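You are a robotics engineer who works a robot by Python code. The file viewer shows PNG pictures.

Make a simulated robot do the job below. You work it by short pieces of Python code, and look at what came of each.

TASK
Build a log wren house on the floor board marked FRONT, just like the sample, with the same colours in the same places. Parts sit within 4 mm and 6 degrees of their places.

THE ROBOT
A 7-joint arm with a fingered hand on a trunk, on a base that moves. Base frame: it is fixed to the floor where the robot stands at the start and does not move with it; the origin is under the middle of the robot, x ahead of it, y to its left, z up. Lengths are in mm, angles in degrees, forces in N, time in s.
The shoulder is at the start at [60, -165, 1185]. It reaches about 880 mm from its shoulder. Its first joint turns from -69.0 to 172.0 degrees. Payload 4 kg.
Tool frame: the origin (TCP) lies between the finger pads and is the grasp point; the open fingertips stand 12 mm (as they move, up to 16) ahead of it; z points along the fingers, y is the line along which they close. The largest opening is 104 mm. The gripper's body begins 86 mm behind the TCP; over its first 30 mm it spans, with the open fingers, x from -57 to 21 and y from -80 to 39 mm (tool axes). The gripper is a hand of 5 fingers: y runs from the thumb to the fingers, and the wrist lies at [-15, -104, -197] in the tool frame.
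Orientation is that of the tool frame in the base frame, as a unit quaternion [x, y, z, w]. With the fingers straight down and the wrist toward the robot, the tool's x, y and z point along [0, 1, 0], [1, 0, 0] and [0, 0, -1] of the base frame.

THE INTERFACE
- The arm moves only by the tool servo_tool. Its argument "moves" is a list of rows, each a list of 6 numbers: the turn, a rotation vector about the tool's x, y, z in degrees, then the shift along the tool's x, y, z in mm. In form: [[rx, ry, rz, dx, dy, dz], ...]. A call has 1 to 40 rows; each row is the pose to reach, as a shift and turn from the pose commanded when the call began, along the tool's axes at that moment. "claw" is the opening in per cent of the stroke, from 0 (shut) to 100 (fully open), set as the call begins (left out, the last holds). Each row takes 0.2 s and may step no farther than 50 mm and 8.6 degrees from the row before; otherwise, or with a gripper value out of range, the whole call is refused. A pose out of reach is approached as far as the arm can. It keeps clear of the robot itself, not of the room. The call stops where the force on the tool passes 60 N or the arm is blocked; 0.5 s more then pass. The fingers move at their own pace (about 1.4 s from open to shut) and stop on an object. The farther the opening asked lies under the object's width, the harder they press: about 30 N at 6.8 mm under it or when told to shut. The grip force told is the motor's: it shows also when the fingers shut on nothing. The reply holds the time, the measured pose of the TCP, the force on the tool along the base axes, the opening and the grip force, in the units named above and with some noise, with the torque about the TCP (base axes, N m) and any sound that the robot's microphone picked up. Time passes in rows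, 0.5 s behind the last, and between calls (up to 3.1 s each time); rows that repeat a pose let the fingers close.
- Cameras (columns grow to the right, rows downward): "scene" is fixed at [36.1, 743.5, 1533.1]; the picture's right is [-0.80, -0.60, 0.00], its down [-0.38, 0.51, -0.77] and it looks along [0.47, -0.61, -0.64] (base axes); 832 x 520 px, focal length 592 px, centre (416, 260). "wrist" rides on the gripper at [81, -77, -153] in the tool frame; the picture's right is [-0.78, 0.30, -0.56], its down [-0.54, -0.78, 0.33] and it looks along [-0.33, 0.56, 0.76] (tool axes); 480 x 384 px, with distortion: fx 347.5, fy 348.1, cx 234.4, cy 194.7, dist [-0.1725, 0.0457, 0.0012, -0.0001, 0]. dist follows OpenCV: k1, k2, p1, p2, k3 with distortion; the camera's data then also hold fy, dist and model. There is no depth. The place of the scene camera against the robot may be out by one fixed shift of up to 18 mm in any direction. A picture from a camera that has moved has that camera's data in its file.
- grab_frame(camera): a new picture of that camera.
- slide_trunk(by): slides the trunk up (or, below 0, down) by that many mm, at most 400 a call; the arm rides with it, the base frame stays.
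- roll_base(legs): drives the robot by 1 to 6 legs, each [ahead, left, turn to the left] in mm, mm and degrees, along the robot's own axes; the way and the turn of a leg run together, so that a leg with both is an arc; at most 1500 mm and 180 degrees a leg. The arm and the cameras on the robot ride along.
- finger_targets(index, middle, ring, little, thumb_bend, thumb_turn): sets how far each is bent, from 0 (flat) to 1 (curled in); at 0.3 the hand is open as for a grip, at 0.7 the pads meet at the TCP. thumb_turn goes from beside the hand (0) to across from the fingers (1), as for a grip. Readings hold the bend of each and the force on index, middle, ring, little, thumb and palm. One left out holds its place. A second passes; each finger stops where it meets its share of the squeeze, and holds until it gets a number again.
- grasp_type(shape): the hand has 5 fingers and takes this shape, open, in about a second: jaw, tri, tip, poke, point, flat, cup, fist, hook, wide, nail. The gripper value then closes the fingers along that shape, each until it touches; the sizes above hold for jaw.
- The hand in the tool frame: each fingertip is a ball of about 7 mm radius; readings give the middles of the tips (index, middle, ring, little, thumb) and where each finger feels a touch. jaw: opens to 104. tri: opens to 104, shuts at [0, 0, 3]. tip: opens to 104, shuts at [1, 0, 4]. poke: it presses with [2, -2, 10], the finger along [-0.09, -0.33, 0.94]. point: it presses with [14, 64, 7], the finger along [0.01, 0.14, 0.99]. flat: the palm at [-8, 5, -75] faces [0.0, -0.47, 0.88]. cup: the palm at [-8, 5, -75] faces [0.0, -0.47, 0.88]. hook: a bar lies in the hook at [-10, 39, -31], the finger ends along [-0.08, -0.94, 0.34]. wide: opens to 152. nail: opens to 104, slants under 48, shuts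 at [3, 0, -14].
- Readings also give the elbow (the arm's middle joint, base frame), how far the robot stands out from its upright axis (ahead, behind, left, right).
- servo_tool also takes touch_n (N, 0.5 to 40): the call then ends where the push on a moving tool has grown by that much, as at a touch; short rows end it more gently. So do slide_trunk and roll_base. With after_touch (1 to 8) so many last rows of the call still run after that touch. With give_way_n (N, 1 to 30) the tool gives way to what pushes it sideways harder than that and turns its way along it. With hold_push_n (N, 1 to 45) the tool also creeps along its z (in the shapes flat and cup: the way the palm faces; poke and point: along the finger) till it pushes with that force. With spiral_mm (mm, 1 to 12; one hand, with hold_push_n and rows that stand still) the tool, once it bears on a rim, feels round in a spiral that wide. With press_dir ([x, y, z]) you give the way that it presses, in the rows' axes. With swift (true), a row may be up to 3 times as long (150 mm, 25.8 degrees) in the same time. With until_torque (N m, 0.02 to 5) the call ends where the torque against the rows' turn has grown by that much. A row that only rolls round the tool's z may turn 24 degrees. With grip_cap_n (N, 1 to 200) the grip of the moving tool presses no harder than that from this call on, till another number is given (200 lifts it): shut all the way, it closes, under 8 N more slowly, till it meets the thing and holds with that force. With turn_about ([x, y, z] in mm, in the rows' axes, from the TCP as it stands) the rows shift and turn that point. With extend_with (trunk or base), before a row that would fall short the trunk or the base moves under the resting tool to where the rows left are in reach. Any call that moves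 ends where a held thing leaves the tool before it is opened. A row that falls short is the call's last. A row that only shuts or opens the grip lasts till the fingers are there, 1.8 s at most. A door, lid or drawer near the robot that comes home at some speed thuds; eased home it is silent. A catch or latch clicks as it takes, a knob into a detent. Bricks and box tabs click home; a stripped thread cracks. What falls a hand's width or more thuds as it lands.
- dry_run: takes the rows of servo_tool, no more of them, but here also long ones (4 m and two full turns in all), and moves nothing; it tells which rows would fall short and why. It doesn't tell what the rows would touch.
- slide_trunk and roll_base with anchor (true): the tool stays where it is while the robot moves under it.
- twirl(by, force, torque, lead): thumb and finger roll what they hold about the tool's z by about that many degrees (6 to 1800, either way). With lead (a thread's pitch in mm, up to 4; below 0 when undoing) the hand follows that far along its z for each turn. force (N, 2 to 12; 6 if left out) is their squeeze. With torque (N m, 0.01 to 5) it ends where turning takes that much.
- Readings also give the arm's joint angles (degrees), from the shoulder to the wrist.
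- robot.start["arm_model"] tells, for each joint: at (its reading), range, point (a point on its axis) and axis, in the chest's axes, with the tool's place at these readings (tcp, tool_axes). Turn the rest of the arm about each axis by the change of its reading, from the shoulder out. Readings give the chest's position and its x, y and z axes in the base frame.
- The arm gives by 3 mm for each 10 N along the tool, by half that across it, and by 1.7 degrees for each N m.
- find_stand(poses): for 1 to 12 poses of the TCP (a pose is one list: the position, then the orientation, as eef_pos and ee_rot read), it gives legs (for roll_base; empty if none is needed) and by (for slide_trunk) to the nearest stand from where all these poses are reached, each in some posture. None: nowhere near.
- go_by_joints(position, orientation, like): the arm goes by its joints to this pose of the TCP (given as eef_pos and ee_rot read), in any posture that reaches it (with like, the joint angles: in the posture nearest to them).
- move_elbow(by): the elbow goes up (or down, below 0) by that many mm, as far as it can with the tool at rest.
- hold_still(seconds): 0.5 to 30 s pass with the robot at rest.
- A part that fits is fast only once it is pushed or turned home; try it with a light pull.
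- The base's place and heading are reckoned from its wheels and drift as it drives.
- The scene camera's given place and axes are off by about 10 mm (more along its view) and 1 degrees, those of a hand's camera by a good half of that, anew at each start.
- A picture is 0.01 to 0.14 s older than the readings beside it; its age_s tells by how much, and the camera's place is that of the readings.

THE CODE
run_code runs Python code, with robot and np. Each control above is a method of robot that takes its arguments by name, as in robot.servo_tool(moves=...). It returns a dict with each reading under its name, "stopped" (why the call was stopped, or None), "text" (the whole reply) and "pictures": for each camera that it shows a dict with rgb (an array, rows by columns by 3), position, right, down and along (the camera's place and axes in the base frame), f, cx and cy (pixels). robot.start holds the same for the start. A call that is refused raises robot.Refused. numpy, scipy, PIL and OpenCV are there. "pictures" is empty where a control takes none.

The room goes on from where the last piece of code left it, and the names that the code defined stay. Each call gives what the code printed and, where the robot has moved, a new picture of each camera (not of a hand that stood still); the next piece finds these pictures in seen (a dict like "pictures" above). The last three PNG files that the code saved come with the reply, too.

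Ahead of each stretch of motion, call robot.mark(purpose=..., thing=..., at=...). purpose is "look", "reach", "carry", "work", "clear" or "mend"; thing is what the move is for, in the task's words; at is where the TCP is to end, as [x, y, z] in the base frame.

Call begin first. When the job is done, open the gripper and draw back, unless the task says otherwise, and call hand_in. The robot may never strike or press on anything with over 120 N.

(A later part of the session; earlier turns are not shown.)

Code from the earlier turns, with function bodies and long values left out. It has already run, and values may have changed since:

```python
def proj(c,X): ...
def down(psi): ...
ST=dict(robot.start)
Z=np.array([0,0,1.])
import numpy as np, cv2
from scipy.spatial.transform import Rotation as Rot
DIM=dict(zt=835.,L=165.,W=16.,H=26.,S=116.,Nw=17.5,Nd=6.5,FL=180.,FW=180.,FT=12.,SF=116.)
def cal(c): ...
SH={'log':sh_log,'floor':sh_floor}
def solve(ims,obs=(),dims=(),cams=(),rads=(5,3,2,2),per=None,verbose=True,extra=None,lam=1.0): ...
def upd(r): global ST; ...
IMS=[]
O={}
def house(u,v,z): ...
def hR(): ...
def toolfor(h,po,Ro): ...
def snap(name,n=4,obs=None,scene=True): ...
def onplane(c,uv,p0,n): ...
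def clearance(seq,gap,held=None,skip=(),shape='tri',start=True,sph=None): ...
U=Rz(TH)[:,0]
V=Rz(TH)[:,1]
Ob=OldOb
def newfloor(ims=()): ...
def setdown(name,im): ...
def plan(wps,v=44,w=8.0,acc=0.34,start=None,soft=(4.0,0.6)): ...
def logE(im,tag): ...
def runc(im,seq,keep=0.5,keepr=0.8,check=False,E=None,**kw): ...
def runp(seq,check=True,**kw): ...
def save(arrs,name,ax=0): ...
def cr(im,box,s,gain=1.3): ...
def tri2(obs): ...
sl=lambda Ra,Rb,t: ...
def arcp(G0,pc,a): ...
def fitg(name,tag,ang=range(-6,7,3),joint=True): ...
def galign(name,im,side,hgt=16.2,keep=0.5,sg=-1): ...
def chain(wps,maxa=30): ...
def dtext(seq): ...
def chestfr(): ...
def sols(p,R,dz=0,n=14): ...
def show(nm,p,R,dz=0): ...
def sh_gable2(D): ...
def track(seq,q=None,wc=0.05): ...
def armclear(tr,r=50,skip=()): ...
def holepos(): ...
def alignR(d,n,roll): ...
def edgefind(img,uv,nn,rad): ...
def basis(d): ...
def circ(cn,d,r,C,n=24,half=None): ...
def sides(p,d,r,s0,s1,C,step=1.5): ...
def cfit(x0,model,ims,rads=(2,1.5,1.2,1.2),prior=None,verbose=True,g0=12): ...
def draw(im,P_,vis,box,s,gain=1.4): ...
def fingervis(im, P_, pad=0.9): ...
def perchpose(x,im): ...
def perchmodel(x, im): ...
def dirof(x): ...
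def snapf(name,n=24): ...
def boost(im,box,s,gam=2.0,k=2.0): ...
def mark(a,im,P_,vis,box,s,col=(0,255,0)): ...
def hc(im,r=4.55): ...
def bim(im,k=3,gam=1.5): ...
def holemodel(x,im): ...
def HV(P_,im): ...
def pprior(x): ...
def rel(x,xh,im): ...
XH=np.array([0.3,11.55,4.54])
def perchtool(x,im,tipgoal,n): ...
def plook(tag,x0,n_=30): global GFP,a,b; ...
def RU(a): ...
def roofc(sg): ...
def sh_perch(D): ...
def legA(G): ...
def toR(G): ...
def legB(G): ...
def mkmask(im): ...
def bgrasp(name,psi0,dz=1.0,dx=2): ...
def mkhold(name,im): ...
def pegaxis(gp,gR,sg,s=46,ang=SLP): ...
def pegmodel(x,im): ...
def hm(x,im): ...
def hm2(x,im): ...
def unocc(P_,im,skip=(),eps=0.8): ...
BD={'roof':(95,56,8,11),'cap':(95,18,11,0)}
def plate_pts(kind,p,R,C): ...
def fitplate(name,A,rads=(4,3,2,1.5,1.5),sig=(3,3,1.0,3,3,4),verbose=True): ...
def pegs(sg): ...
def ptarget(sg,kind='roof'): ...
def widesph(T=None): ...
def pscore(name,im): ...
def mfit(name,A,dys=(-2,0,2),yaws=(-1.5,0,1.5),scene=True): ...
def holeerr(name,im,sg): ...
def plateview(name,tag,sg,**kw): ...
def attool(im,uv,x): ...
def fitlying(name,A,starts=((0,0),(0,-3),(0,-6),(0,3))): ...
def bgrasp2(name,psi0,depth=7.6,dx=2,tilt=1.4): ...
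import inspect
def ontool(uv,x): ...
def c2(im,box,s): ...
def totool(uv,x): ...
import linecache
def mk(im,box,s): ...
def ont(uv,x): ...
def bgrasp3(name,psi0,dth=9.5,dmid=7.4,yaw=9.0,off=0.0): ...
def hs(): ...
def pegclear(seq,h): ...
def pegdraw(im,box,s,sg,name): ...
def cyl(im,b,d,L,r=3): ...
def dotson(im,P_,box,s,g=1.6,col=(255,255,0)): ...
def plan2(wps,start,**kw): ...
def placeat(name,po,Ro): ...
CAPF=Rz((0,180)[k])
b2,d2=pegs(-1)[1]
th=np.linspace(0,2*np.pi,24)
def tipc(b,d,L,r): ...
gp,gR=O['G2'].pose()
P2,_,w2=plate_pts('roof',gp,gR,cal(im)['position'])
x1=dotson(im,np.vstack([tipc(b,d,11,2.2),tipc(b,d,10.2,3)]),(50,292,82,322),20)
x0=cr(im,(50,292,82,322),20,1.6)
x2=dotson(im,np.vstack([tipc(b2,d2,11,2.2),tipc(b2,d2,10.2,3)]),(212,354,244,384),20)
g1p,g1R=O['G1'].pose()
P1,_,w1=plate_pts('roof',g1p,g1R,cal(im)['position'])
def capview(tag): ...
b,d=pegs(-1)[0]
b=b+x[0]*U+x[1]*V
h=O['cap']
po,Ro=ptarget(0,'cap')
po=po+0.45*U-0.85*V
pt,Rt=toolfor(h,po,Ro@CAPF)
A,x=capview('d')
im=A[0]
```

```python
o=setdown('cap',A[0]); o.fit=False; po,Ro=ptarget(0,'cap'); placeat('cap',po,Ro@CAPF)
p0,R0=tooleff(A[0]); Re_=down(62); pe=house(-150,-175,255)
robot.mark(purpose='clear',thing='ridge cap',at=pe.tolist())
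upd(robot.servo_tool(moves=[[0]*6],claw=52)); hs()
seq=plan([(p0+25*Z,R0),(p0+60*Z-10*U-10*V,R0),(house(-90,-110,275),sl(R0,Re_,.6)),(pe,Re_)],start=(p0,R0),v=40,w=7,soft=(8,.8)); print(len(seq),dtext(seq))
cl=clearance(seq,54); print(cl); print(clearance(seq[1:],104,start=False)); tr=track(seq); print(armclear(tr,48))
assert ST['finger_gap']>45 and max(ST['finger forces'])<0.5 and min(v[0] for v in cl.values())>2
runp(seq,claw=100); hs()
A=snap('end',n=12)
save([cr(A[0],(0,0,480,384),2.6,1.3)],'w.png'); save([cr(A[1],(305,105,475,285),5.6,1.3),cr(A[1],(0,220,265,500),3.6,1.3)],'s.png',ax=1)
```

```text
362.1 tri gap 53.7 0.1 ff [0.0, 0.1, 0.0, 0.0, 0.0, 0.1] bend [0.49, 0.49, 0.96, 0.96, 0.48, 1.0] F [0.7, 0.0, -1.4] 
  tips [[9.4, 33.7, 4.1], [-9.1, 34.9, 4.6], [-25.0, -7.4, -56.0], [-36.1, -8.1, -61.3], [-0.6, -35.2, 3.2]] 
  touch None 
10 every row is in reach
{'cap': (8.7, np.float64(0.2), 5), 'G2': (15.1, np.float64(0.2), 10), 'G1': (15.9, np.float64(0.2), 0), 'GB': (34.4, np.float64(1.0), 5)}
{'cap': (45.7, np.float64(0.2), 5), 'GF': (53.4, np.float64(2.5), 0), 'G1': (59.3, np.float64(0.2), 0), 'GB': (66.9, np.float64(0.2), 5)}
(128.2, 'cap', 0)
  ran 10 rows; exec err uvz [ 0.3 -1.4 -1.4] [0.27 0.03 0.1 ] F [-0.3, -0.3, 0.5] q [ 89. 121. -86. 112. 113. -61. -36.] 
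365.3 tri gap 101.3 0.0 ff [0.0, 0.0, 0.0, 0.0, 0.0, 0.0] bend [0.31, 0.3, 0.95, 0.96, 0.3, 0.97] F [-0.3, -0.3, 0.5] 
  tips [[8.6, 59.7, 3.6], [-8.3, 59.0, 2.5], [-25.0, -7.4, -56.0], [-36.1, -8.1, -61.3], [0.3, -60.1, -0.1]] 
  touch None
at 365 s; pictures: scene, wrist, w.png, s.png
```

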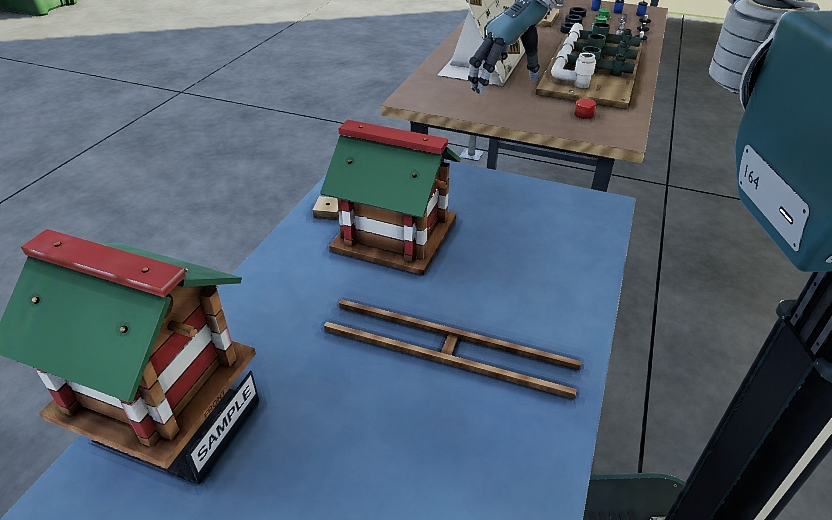

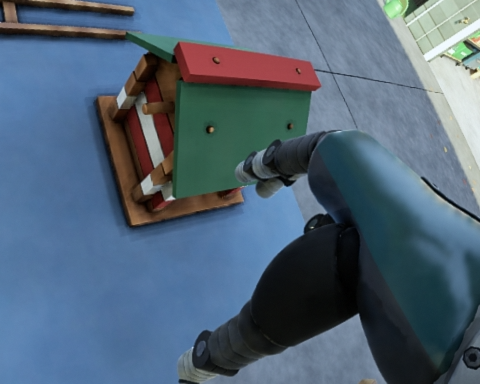

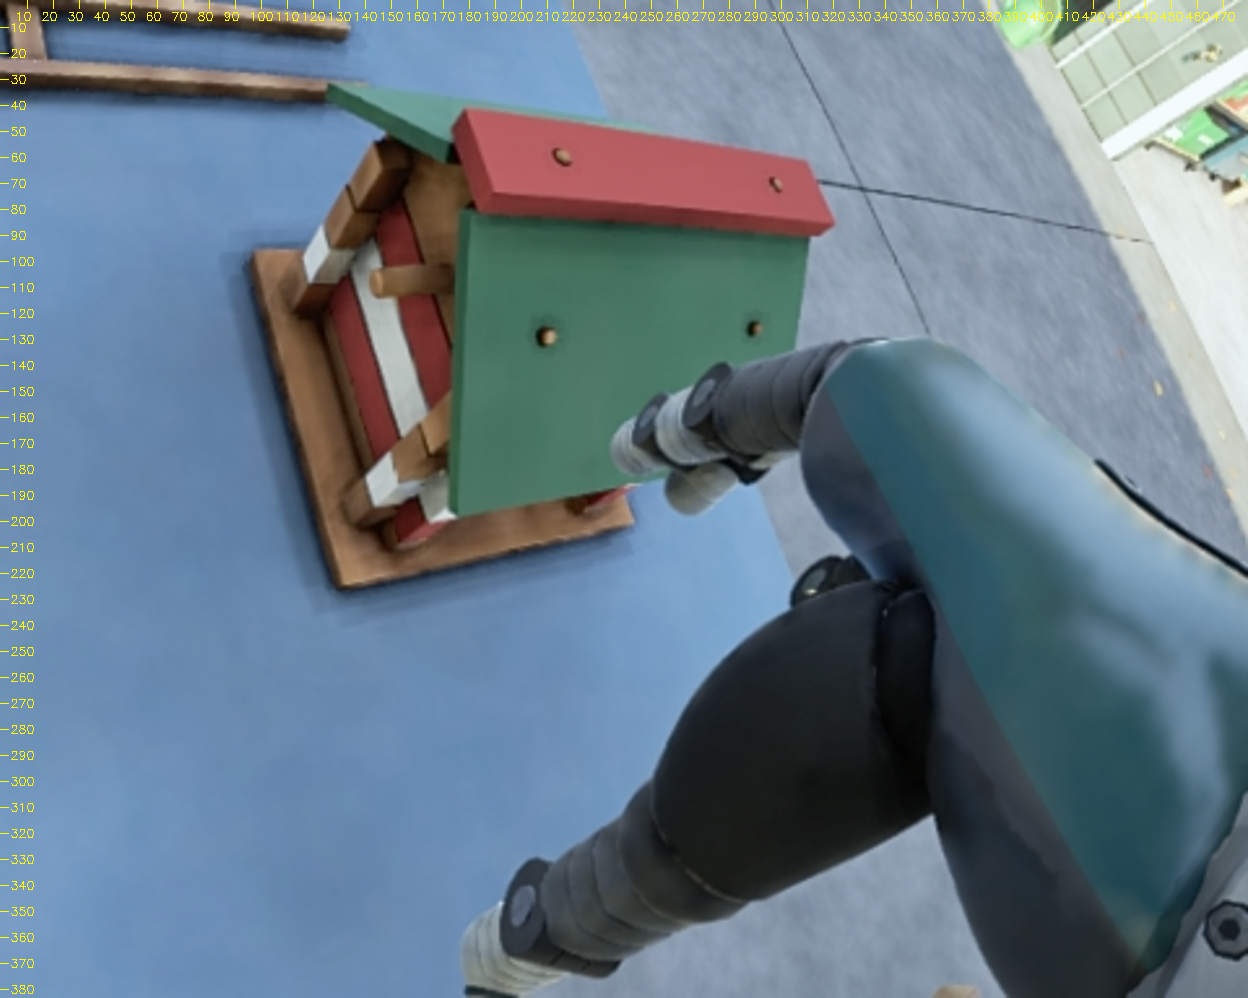

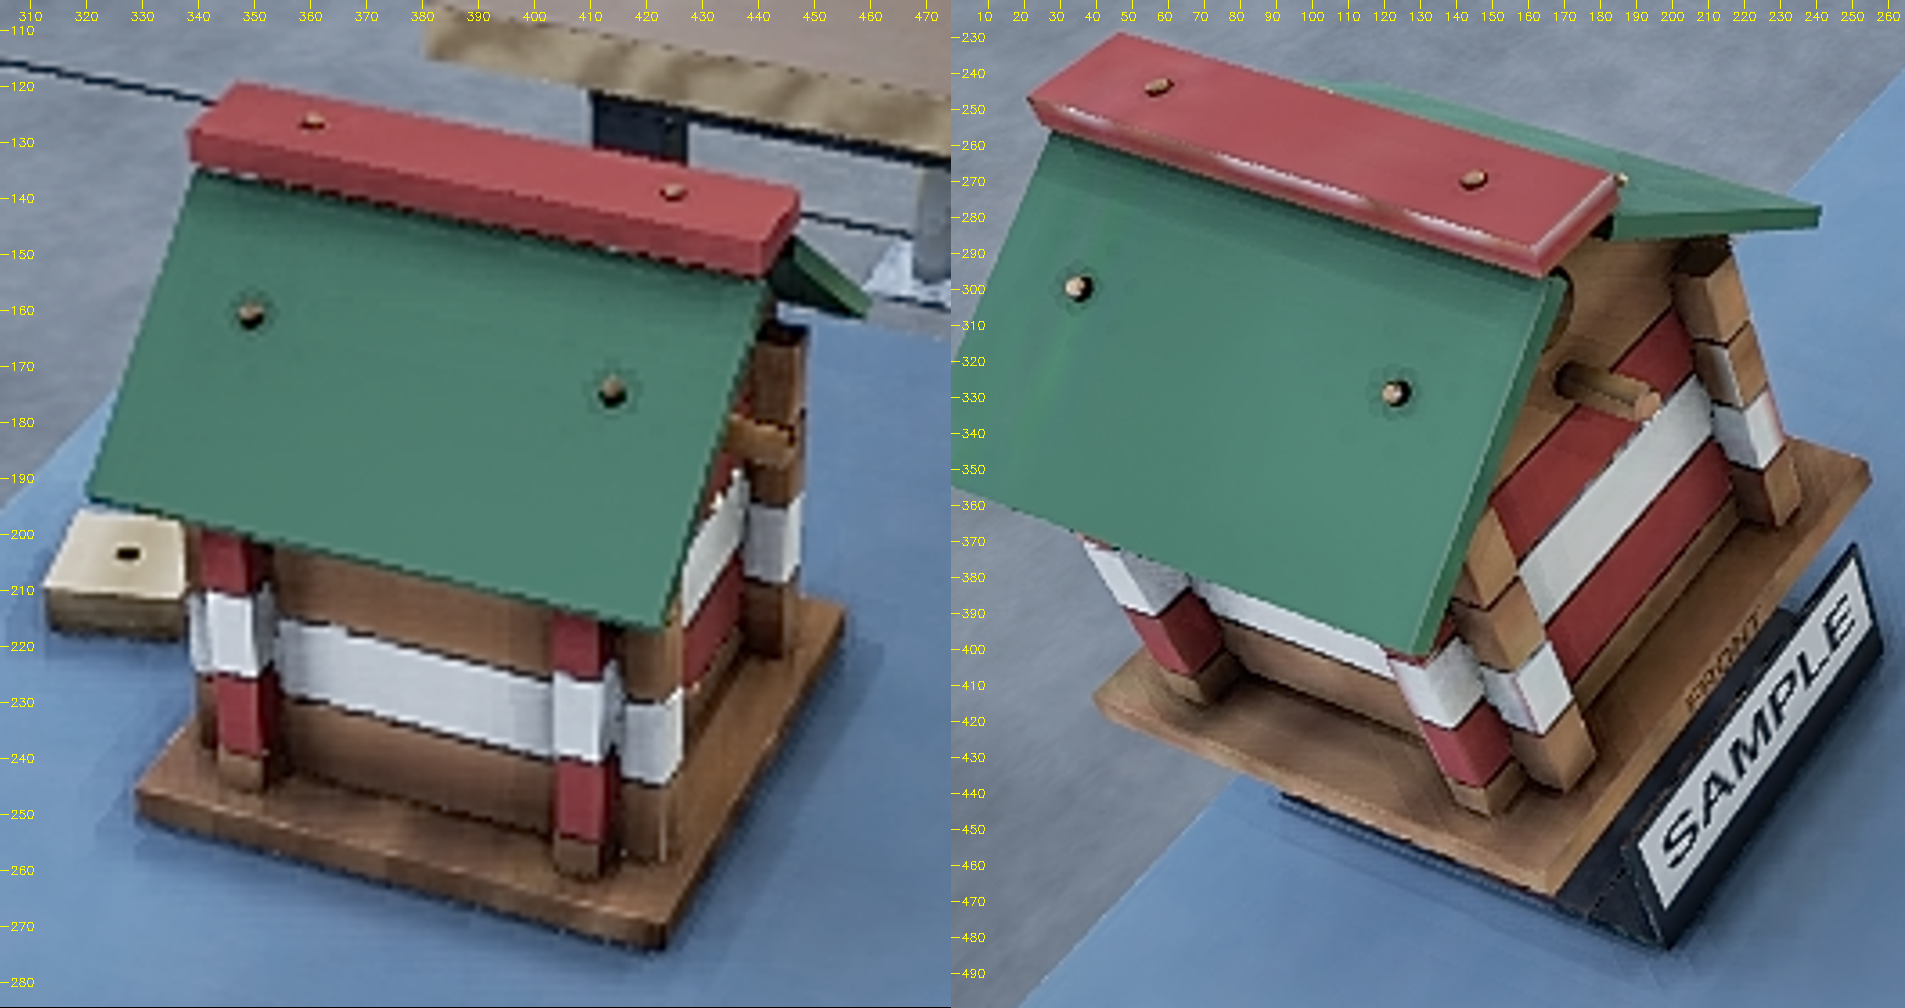

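```python
f=newfloor(A); solve(A,[],rads=(3,2),per=(0.8,0.002),verbose=False); solve(A,[f],rads=(3,2,1.5),per=(0.8,0.002)); print(f.pose()[0],f.yaw())
fp,fR=f.pose(); sp,sR=O['sample'].pose()
def outl(im,P0,R0_):
    c=cal(im); out=[]
    for k,(po,Ro) in (('roof',ptarget(-1)),('roof',ptarget(1)),('cap',ptarget(0,'cap'))):
        p=P0+R0_@(fR.T@(po-fp)); R=R0_@fR.T@Ro; P_,_,w=plate_pts(k,p,R,c['position']); out.append(P_[w>0])
    pp,pR=O['perch'].pose(); E=SH[O['perch'].kind](DIM)[0]; X=np.vstack([E[:,0],E[:,1]])@pR.T+pp; out.append(P0+((X-fp)@fR)@R0_.T)
    return np.vstack(out)
save([dotson(A[1],outl(A[1],fp,fR),(305,105,475,285),5.6,1.3),dotson(A[1],outl(A[1],sp,sR),(0,220,265,500),3.6,1.3)],'s.png',ax=1)
save([dotson(A[0],outl(A[0],fp,fR),(85,20,335,235),5,1.3)],'w.png')
for k in O:
    if getattr(O[k],'inh',False): print(k,O[k].p.round(1),Rot.from_matrix(O[k].R).as_euler('zyx',degrees=True).round(1))
```

```text
rms {'wend': (0.31, 97), 'send': (0.27, 25)}
[639.72  33.42 832.62] 16.385707014677106
W1 [60.  -0.  64.7] [90.  0. -0.]
B1 [  0.  -60.   80.7] [180.   0.  -0.]
B2 [-0.  60.  80.7] [180.   0.  -0.]
R1 [60.  -0.  32.7] [90.  0. -0.]
W2 [-60.   -0.   64.7] [90.  0. -0.]
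B3 [ -0.  -60.   16.7] [180.   0.  -0.]
B4 [  0.5 -60.4 112.3] [179.6  -0.1  -0.1]
R2 [-60.    0.   32.7] [90.  0. -0.]
R3 [-59.9   0.3  95.8] [90.   0.7  0.1]
B5 [  0.7  59.5 112.4] [179.8   0.1  -0.3]
W3 [ 0.  60.  48.7] [180.   0.  -0.]
B6 [ 0.  60.  16.7] [180.   0.  -0.]
W4 [ -0.  -60.   48.7] [180.   0.  -0.]
R4 [60.  -0.  96.7] [90.  0. -0.]
G1 [  0.6  58.2 156.4] [180.    0.2 -37.9]
G2 [  0.7 -58.8 156.3] [-0.1 -0.2 37.9]
cap [  0.7  -0.1 204.5] [-0.1  0.1 -0.1]
GF [-59.3   0.  113.6] [-90.    0.1   0. ]
GB [ 60.5  -0.5 113.5] [-89.9   0.1  -0.2]
perch [0. 0. 0.] [ 0.  0. -0.]
at 365 s; pictures: s.png, w.png
```

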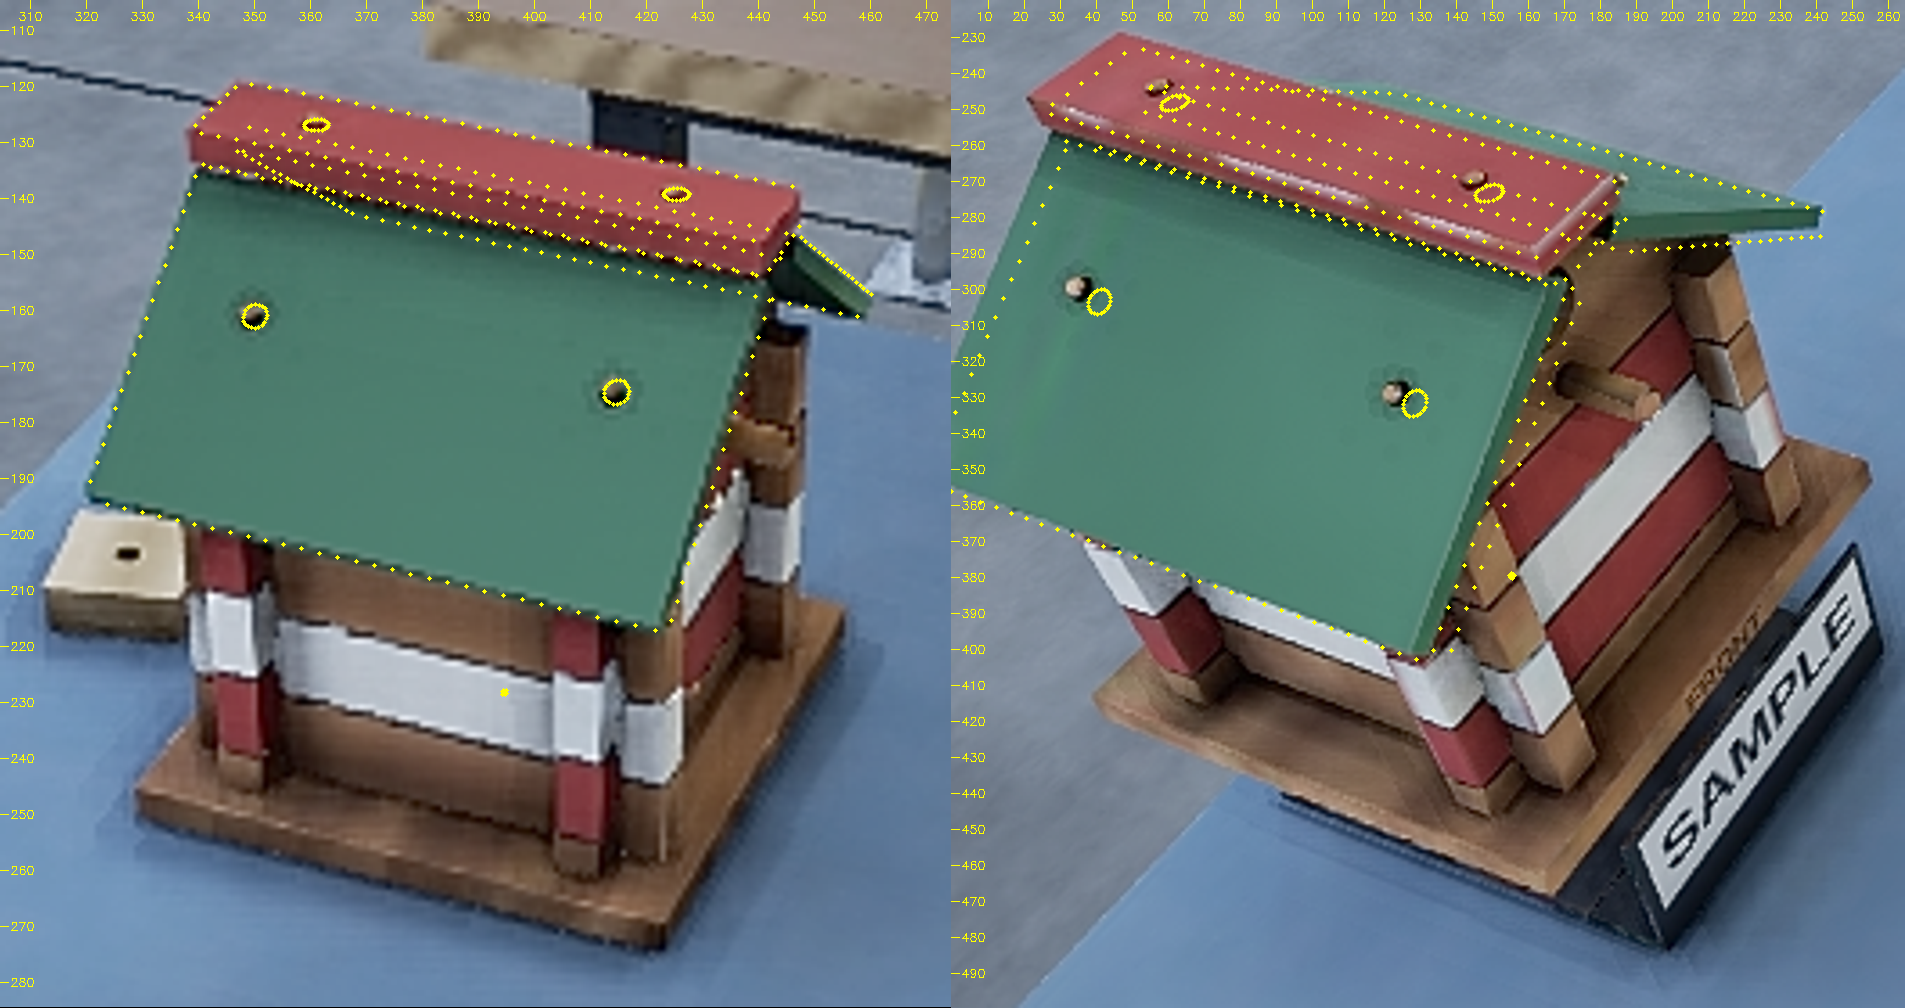

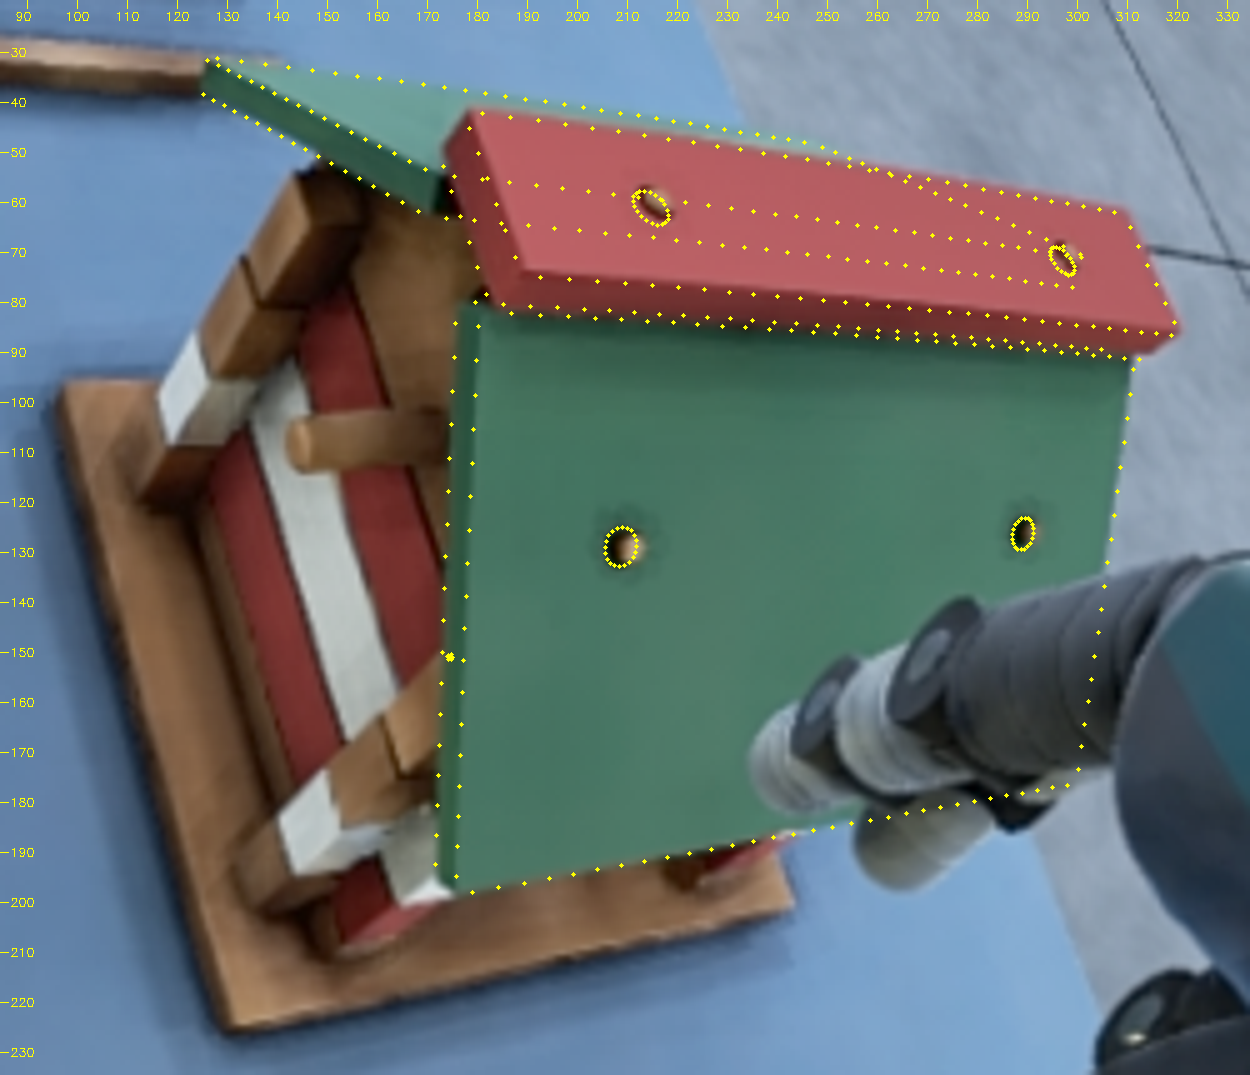

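```python
from scipy.optimize import least_squares
c=cal(A[1]); toh=lambda P_: (np.array(P_)-fp)@fR
def holes(sg,kind):
    po,Ro=ptarget(sg,kind); l,w,t,hy=BD[kind]; H=toh([po+Ro@[s,hy,0] for s in(60,-60)]); return H[np.argsort(-H[:,0])]
E=SH['floor'](DIM)[0].reshape(-1,3); fl,fw=E[:,0].max(),E[:,1].max(); print(fl,fw,E[:,2].min())
po,Ro=ptarget(-1); eave=toh([po+Ro@[-95,-56,0]])[0]
X=np.vstack([holes(0,'cap'),holes(1,'roof'),eave,[-fl,-fw,0],[fl,fw,0],[-fl,fw,E[:,2].min()]])
px=np.array([(1159,88),(1474,181),(1078,289),(1396,393),(1820,206),(1868,460),(1093,695),(1550,895)],float); px=np.c_[(px[:,0]-952)/3.6-.5,220+px[:,1]/3.6-.5]
r=least_squares(lambda x:(proj(c,X@(Rot.from_rotvec(x[3:]).as_matrix()@sR).T+sp+x[:3])-px).ravel(),np.zeros(6)); print(r.x[:3].round(1),np.degrees(r.x[3:]).round(1),r.fun.reshape(-1,2).round(1).tolist())
sp2,sR2=sp+r.x[:3],Rot.from_rotvec(r.x[3:]).as_matrix()@sR
tips={}
for nm,cc,uv,P0,R_ in (('built wrist',cal(A[0]),(144.3,108.6),fp,fR),('sample',c,((1647-952)/3.6-.5,220+405/3.6-.5),sp2,sR2)):
    tips[nm]=(np.ravel(onplane(cc,uv,P0,R_[:,1]))-P0)@R_; print(nm,'perch tip',tips[nm].round(1))
th=np.linspace(0,2*np.pi,14); ring=np.array([[tips['built wrist'][0],4.5*np.cos(a),tips['built wrist'][2]+4.5*np.sin(a)] for a in th])
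save([dotson(A[1],np.vstack([outl(A[1],sp2,sR2),ring@sR2.T+sp2,np.array([[a,b,0] for a in(-fl,fl) for b in(-fw,fw)])@sR2.T+sp2]),(0,220,265,500),4.5,1.3)],'s.png')
```

```text
94.95785059649698 95.04763445374209 -12.650412040316093
[1.5 2.6 5.3] [ 0.   0.3 -0.6] [[0.1, 0.6], [-0.7, 0.0], [1.2, 0.1], [-0.3, -0.2], [0.4, -0.0], [0.4, -0.6], [-1.2, -0.1], [0.2, 0.0]]
built wrist perch tip [-96.7   0.  119.8]
sample perch tip [-99.   -0.  124.3]
at 365 s; pictures: s.png
```

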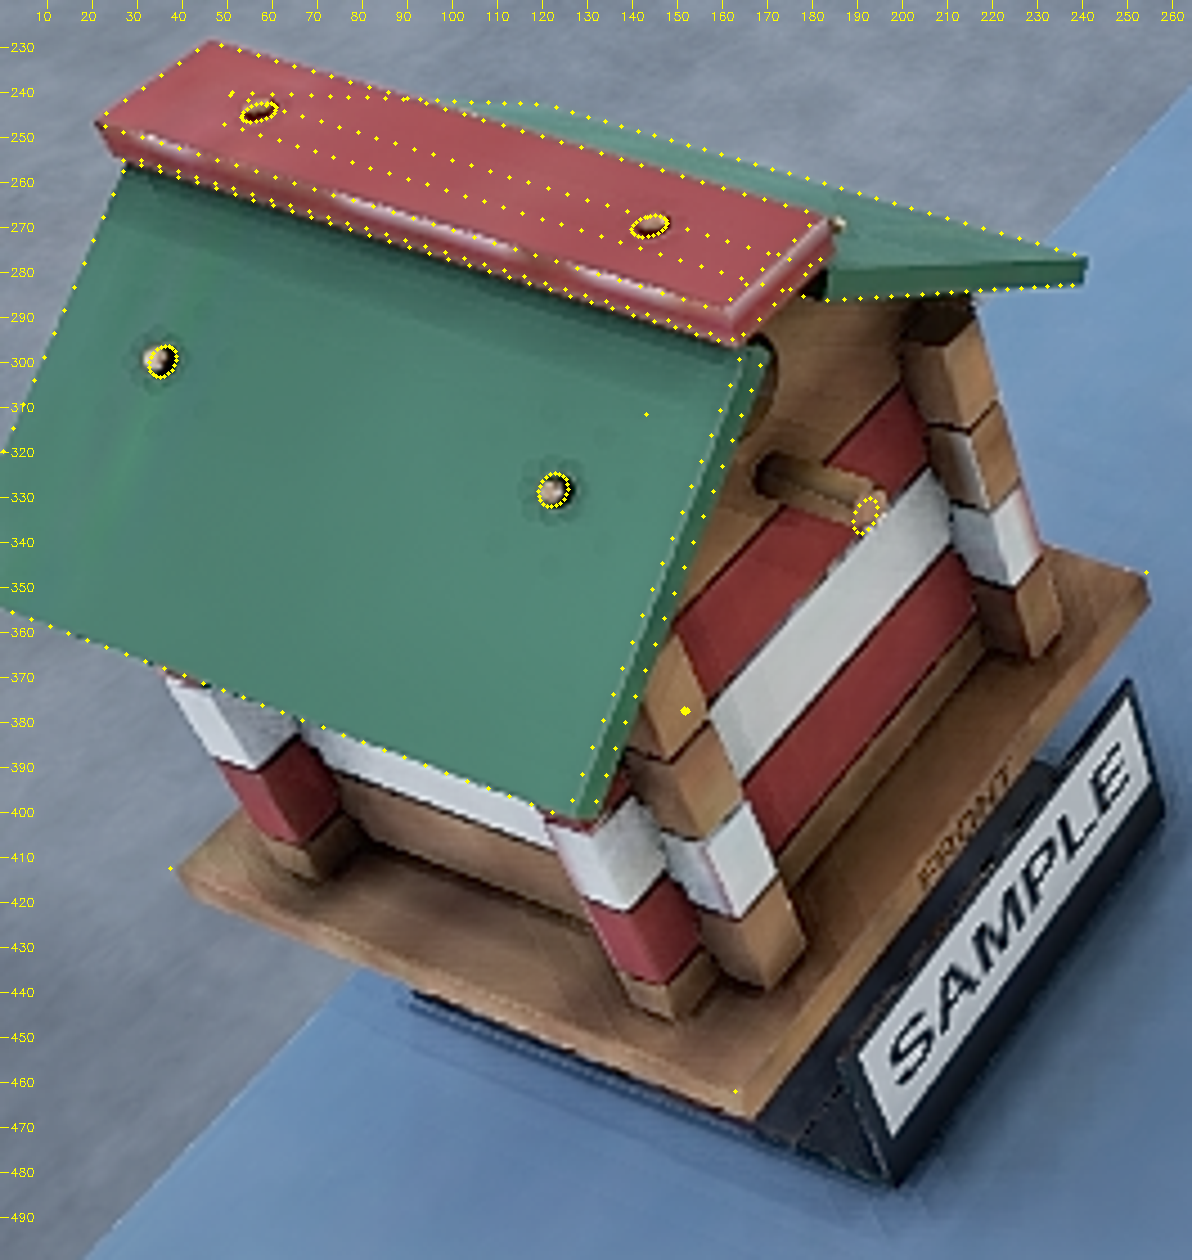

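```python
import re
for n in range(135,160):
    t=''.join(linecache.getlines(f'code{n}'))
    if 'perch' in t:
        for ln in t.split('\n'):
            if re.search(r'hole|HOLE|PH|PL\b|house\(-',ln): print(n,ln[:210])
L_=[(i['name'],i) for i in IMS]; G={k:i for k,i in L_}
save([cr(G['sG2r'],(418,168,458,196),24,1.7),cr(A[1],(418,168,458,196),24,1.7)],'s.png',ax=1)
save([cr(A[0],(135,92,185,125),19,1.6),cr(A[1],(160,312,204,345),19,1.6)],'w.png',ax=1)
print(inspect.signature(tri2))
```

```text
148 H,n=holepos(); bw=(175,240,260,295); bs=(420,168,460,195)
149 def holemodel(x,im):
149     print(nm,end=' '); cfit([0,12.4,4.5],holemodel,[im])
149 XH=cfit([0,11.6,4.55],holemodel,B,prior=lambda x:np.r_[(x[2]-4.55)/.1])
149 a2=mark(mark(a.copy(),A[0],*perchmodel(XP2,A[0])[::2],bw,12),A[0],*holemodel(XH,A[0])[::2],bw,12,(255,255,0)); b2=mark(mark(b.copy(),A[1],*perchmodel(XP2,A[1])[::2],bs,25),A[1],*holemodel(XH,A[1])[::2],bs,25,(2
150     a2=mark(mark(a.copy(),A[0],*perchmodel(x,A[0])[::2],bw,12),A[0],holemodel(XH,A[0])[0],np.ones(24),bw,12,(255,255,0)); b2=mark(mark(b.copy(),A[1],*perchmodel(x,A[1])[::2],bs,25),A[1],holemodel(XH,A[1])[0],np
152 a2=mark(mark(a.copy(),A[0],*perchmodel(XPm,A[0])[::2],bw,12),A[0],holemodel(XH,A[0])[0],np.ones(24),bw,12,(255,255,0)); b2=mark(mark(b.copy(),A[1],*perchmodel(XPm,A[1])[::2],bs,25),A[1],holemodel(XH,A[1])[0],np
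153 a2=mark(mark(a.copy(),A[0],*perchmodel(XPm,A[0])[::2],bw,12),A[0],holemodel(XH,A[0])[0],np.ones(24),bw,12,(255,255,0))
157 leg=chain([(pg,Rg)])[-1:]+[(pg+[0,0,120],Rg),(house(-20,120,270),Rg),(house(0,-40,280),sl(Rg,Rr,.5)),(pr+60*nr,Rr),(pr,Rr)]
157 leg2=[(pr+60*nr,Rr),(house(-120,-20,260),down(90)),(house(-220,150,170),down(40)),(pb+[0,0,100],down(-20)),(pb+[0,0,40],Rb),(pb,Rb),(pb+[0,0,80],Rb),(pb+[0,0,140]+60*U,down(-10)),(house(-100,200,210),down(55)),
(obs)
at 365 s; pictures: s.png, w.png
```

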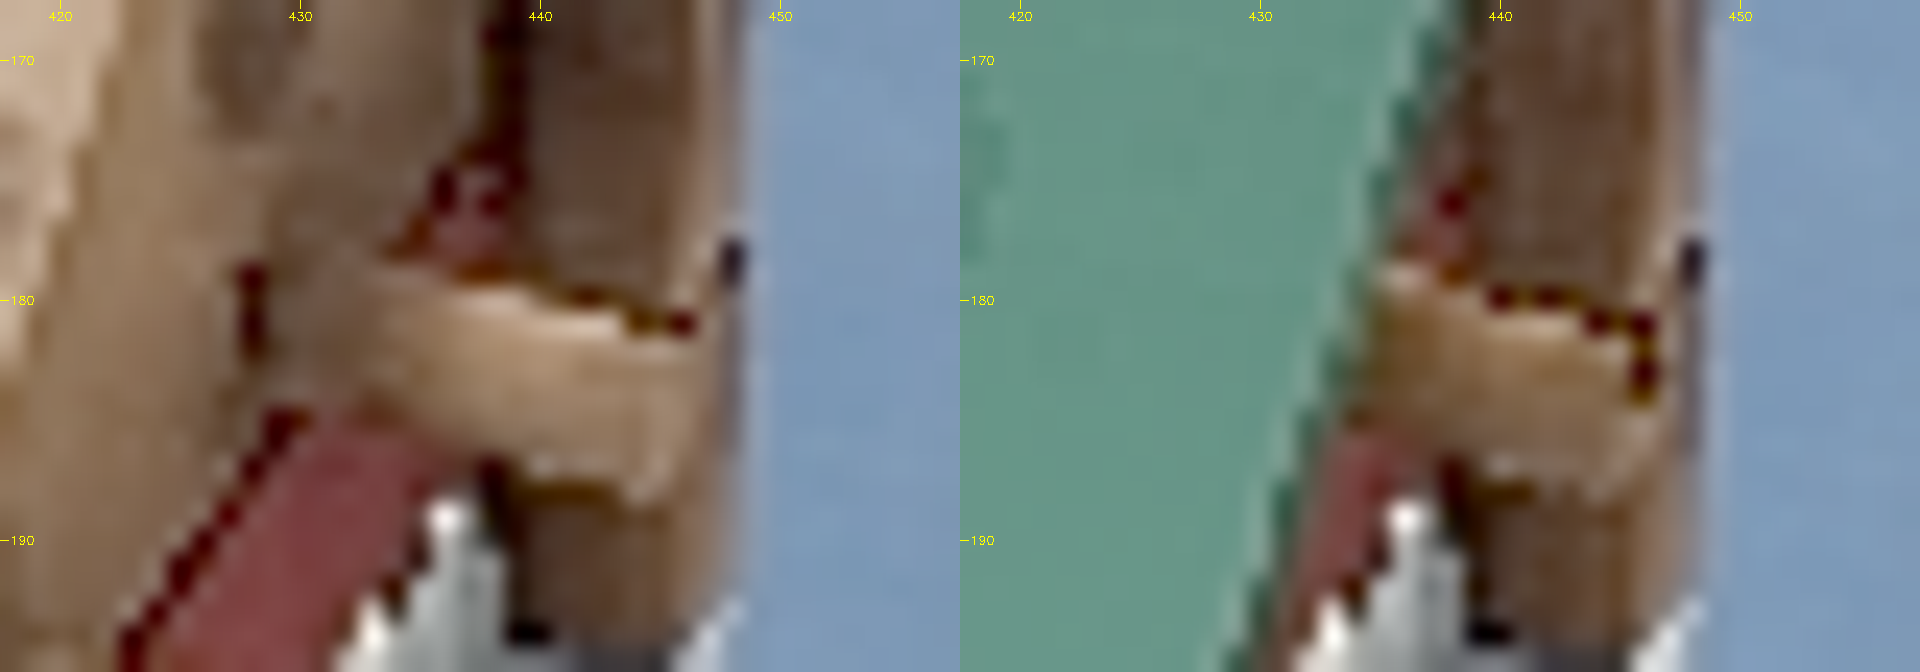

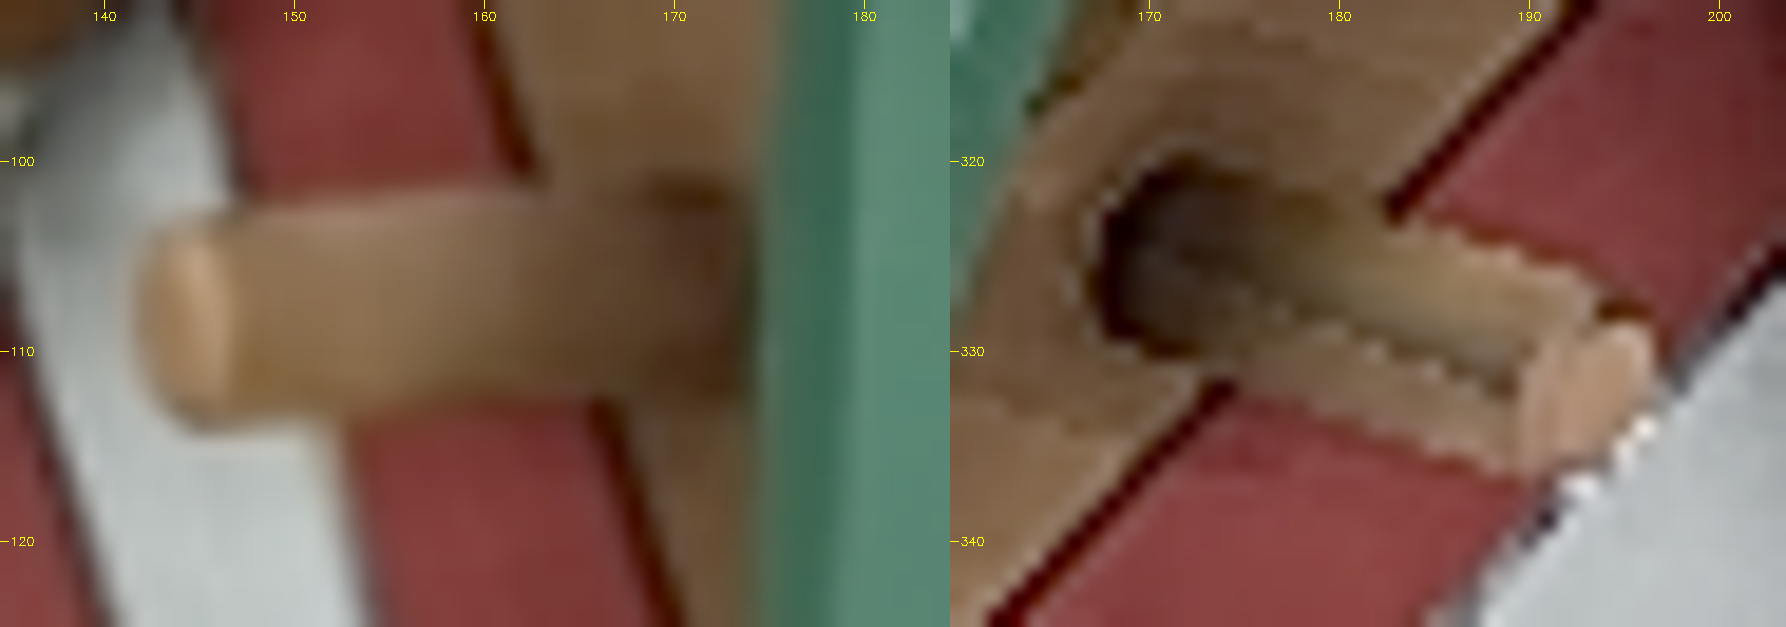

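```python
cw,cs=cal(A[0]),cal(A[1]); print(XH)
def fitperch(cons,P0,R_,x0):
    # x: tip u, base v, base z, yaw, droop ; base on the gable face
    def pts(x):
        b=np.array([-67.3,x[1],x[2]]); d=np.array([-1,np.tan(np.radians(x[3])),-np.tan(np.radians(x[4]))]); return b,b+d*(-67.3-x[0])
    def res(x):
        b,t=pts(x); out=[]
        for cc,tip,ax in cons:
            ub,ut=proj(cc,np.array([b,t])@R_.T+P0); out+=list(ut-tip); e=(ut-ub)/np.linalg.norm(ut-ub); out.append((np.array(ax)-ub)@[e[1],-e[0]])
        if len(cons)==1: out+=[x[1]*10,x[3]*10]
        return out
    r=least_squares(res,x0); return r.x.round(1),np.round(r.fun,2),pts(r.x)[1].round(1)
print('built',fitperch([(cw,(144.3,108.3),(168,106.6)),(cs,(445.6,184.9),(429.5,180.9))],fp,fR,[-97,0,124,0,0]))
print('sample',fitperch([(cs,(193.0,332.6),(170.5,325.3))],sp2,sR2,[-97,0,124,0,0]))
print('sample base on v=0 plane',((np.ravel(onplane(cs,(170.5,325.3),sp2,sR2[:,1]))-sp2)@sR2).round(1))
print('built base on v=0 plane',((np.ravel(onplane(cs,(429.5,180.9),fp,fR[:,1]))-fp)@fR).round(1))
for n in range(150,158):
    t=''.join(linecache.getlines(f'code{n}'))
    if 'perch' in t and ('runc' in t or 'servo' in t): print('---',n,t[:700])
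```

```text
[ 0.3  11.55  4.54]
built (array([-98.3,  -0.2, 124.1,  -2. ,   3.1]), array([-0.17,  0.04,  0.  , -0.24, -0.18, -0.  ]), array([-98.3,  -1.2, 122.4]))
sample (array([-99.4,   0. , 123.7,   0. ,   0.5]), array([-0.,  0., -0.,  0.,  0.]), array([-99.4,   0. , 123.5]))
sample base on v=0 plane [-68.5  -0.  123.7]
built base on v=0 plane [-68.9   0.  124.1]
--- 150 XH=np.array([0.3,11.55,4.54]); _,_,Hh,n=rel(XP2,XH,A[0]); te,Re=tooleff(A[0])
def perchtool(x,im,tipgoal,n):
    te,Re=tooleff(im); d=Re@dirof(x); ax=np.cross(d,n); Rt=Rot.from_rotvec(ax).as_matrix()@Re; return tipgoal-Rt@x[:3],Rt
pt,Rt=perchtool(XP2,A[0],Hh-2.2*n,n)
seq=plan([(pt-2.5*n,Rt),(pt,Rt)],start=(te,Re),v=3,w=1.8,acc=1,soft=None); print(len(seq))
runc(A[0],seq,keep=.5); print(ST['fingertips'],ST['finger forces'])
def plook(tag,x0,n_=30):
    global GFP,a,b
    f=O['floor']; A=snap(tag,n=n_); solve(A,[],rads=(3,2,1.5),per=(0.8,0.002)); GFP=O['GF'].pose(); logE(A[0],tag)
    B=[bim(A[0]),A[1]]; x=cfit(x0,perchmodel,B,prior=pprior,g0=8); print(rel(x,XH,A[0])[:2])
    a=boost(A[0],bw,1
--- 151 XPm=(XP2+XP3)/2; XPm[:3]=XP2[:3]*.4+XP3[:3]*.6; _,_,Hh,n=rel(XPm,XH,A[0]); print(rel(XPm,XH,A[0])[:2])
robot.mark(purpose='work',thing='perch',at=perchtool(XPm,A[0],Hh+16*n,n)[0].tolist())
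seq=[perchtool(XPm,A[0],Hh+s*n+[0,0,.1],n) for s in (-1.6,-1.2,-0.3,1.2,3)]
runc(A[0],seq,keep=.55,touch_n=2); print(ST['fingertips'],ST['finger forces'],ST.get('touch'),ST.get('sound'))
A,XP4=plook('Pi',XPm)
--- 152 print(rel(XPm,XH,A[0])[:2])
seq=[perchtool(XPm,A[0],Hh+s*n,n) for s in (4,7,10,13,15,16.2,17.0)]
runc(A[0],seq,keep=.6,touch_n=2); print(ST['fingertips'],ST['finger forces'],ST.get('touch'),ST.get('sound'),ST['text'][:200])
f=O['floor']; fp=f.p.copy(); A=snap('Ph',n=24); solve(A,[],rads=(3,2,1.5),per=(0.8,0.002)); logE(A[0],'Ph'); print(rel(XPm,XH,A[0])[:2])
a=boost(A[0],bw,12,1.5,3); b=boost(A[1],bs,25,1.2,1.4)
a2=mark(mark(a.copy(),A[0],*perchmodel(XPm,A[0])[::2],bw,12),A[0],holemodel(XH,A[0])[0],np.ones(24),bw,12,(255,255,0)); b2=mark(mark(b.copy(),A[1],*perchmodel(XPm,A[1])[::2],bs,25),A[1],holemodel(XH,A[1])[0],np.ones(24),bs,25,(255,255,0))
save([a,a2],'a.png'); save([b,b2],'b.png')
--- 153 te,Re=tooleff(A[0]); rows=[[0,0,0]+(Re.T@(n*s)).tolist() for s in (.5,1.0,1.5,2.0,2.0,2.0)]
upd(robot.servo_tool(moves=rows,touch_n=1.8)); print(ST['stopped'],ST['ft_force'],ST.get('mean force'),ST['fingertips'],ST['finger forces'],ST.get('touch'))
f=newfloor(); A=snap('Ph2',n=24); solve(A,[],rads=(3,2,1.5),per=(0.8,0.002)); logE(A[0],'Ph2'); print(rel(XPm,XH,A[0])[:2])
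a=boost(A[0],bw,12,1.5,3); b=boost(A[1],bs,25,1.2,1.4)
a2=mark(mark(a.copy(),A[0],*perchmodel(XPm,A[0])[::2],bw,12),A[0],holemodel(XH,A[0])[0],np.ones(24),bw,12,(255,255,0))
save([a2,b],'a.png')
at 365 s; pictures: none, as the robot has not moved
```

Request:
hand_in()

```text
Handed in.
```

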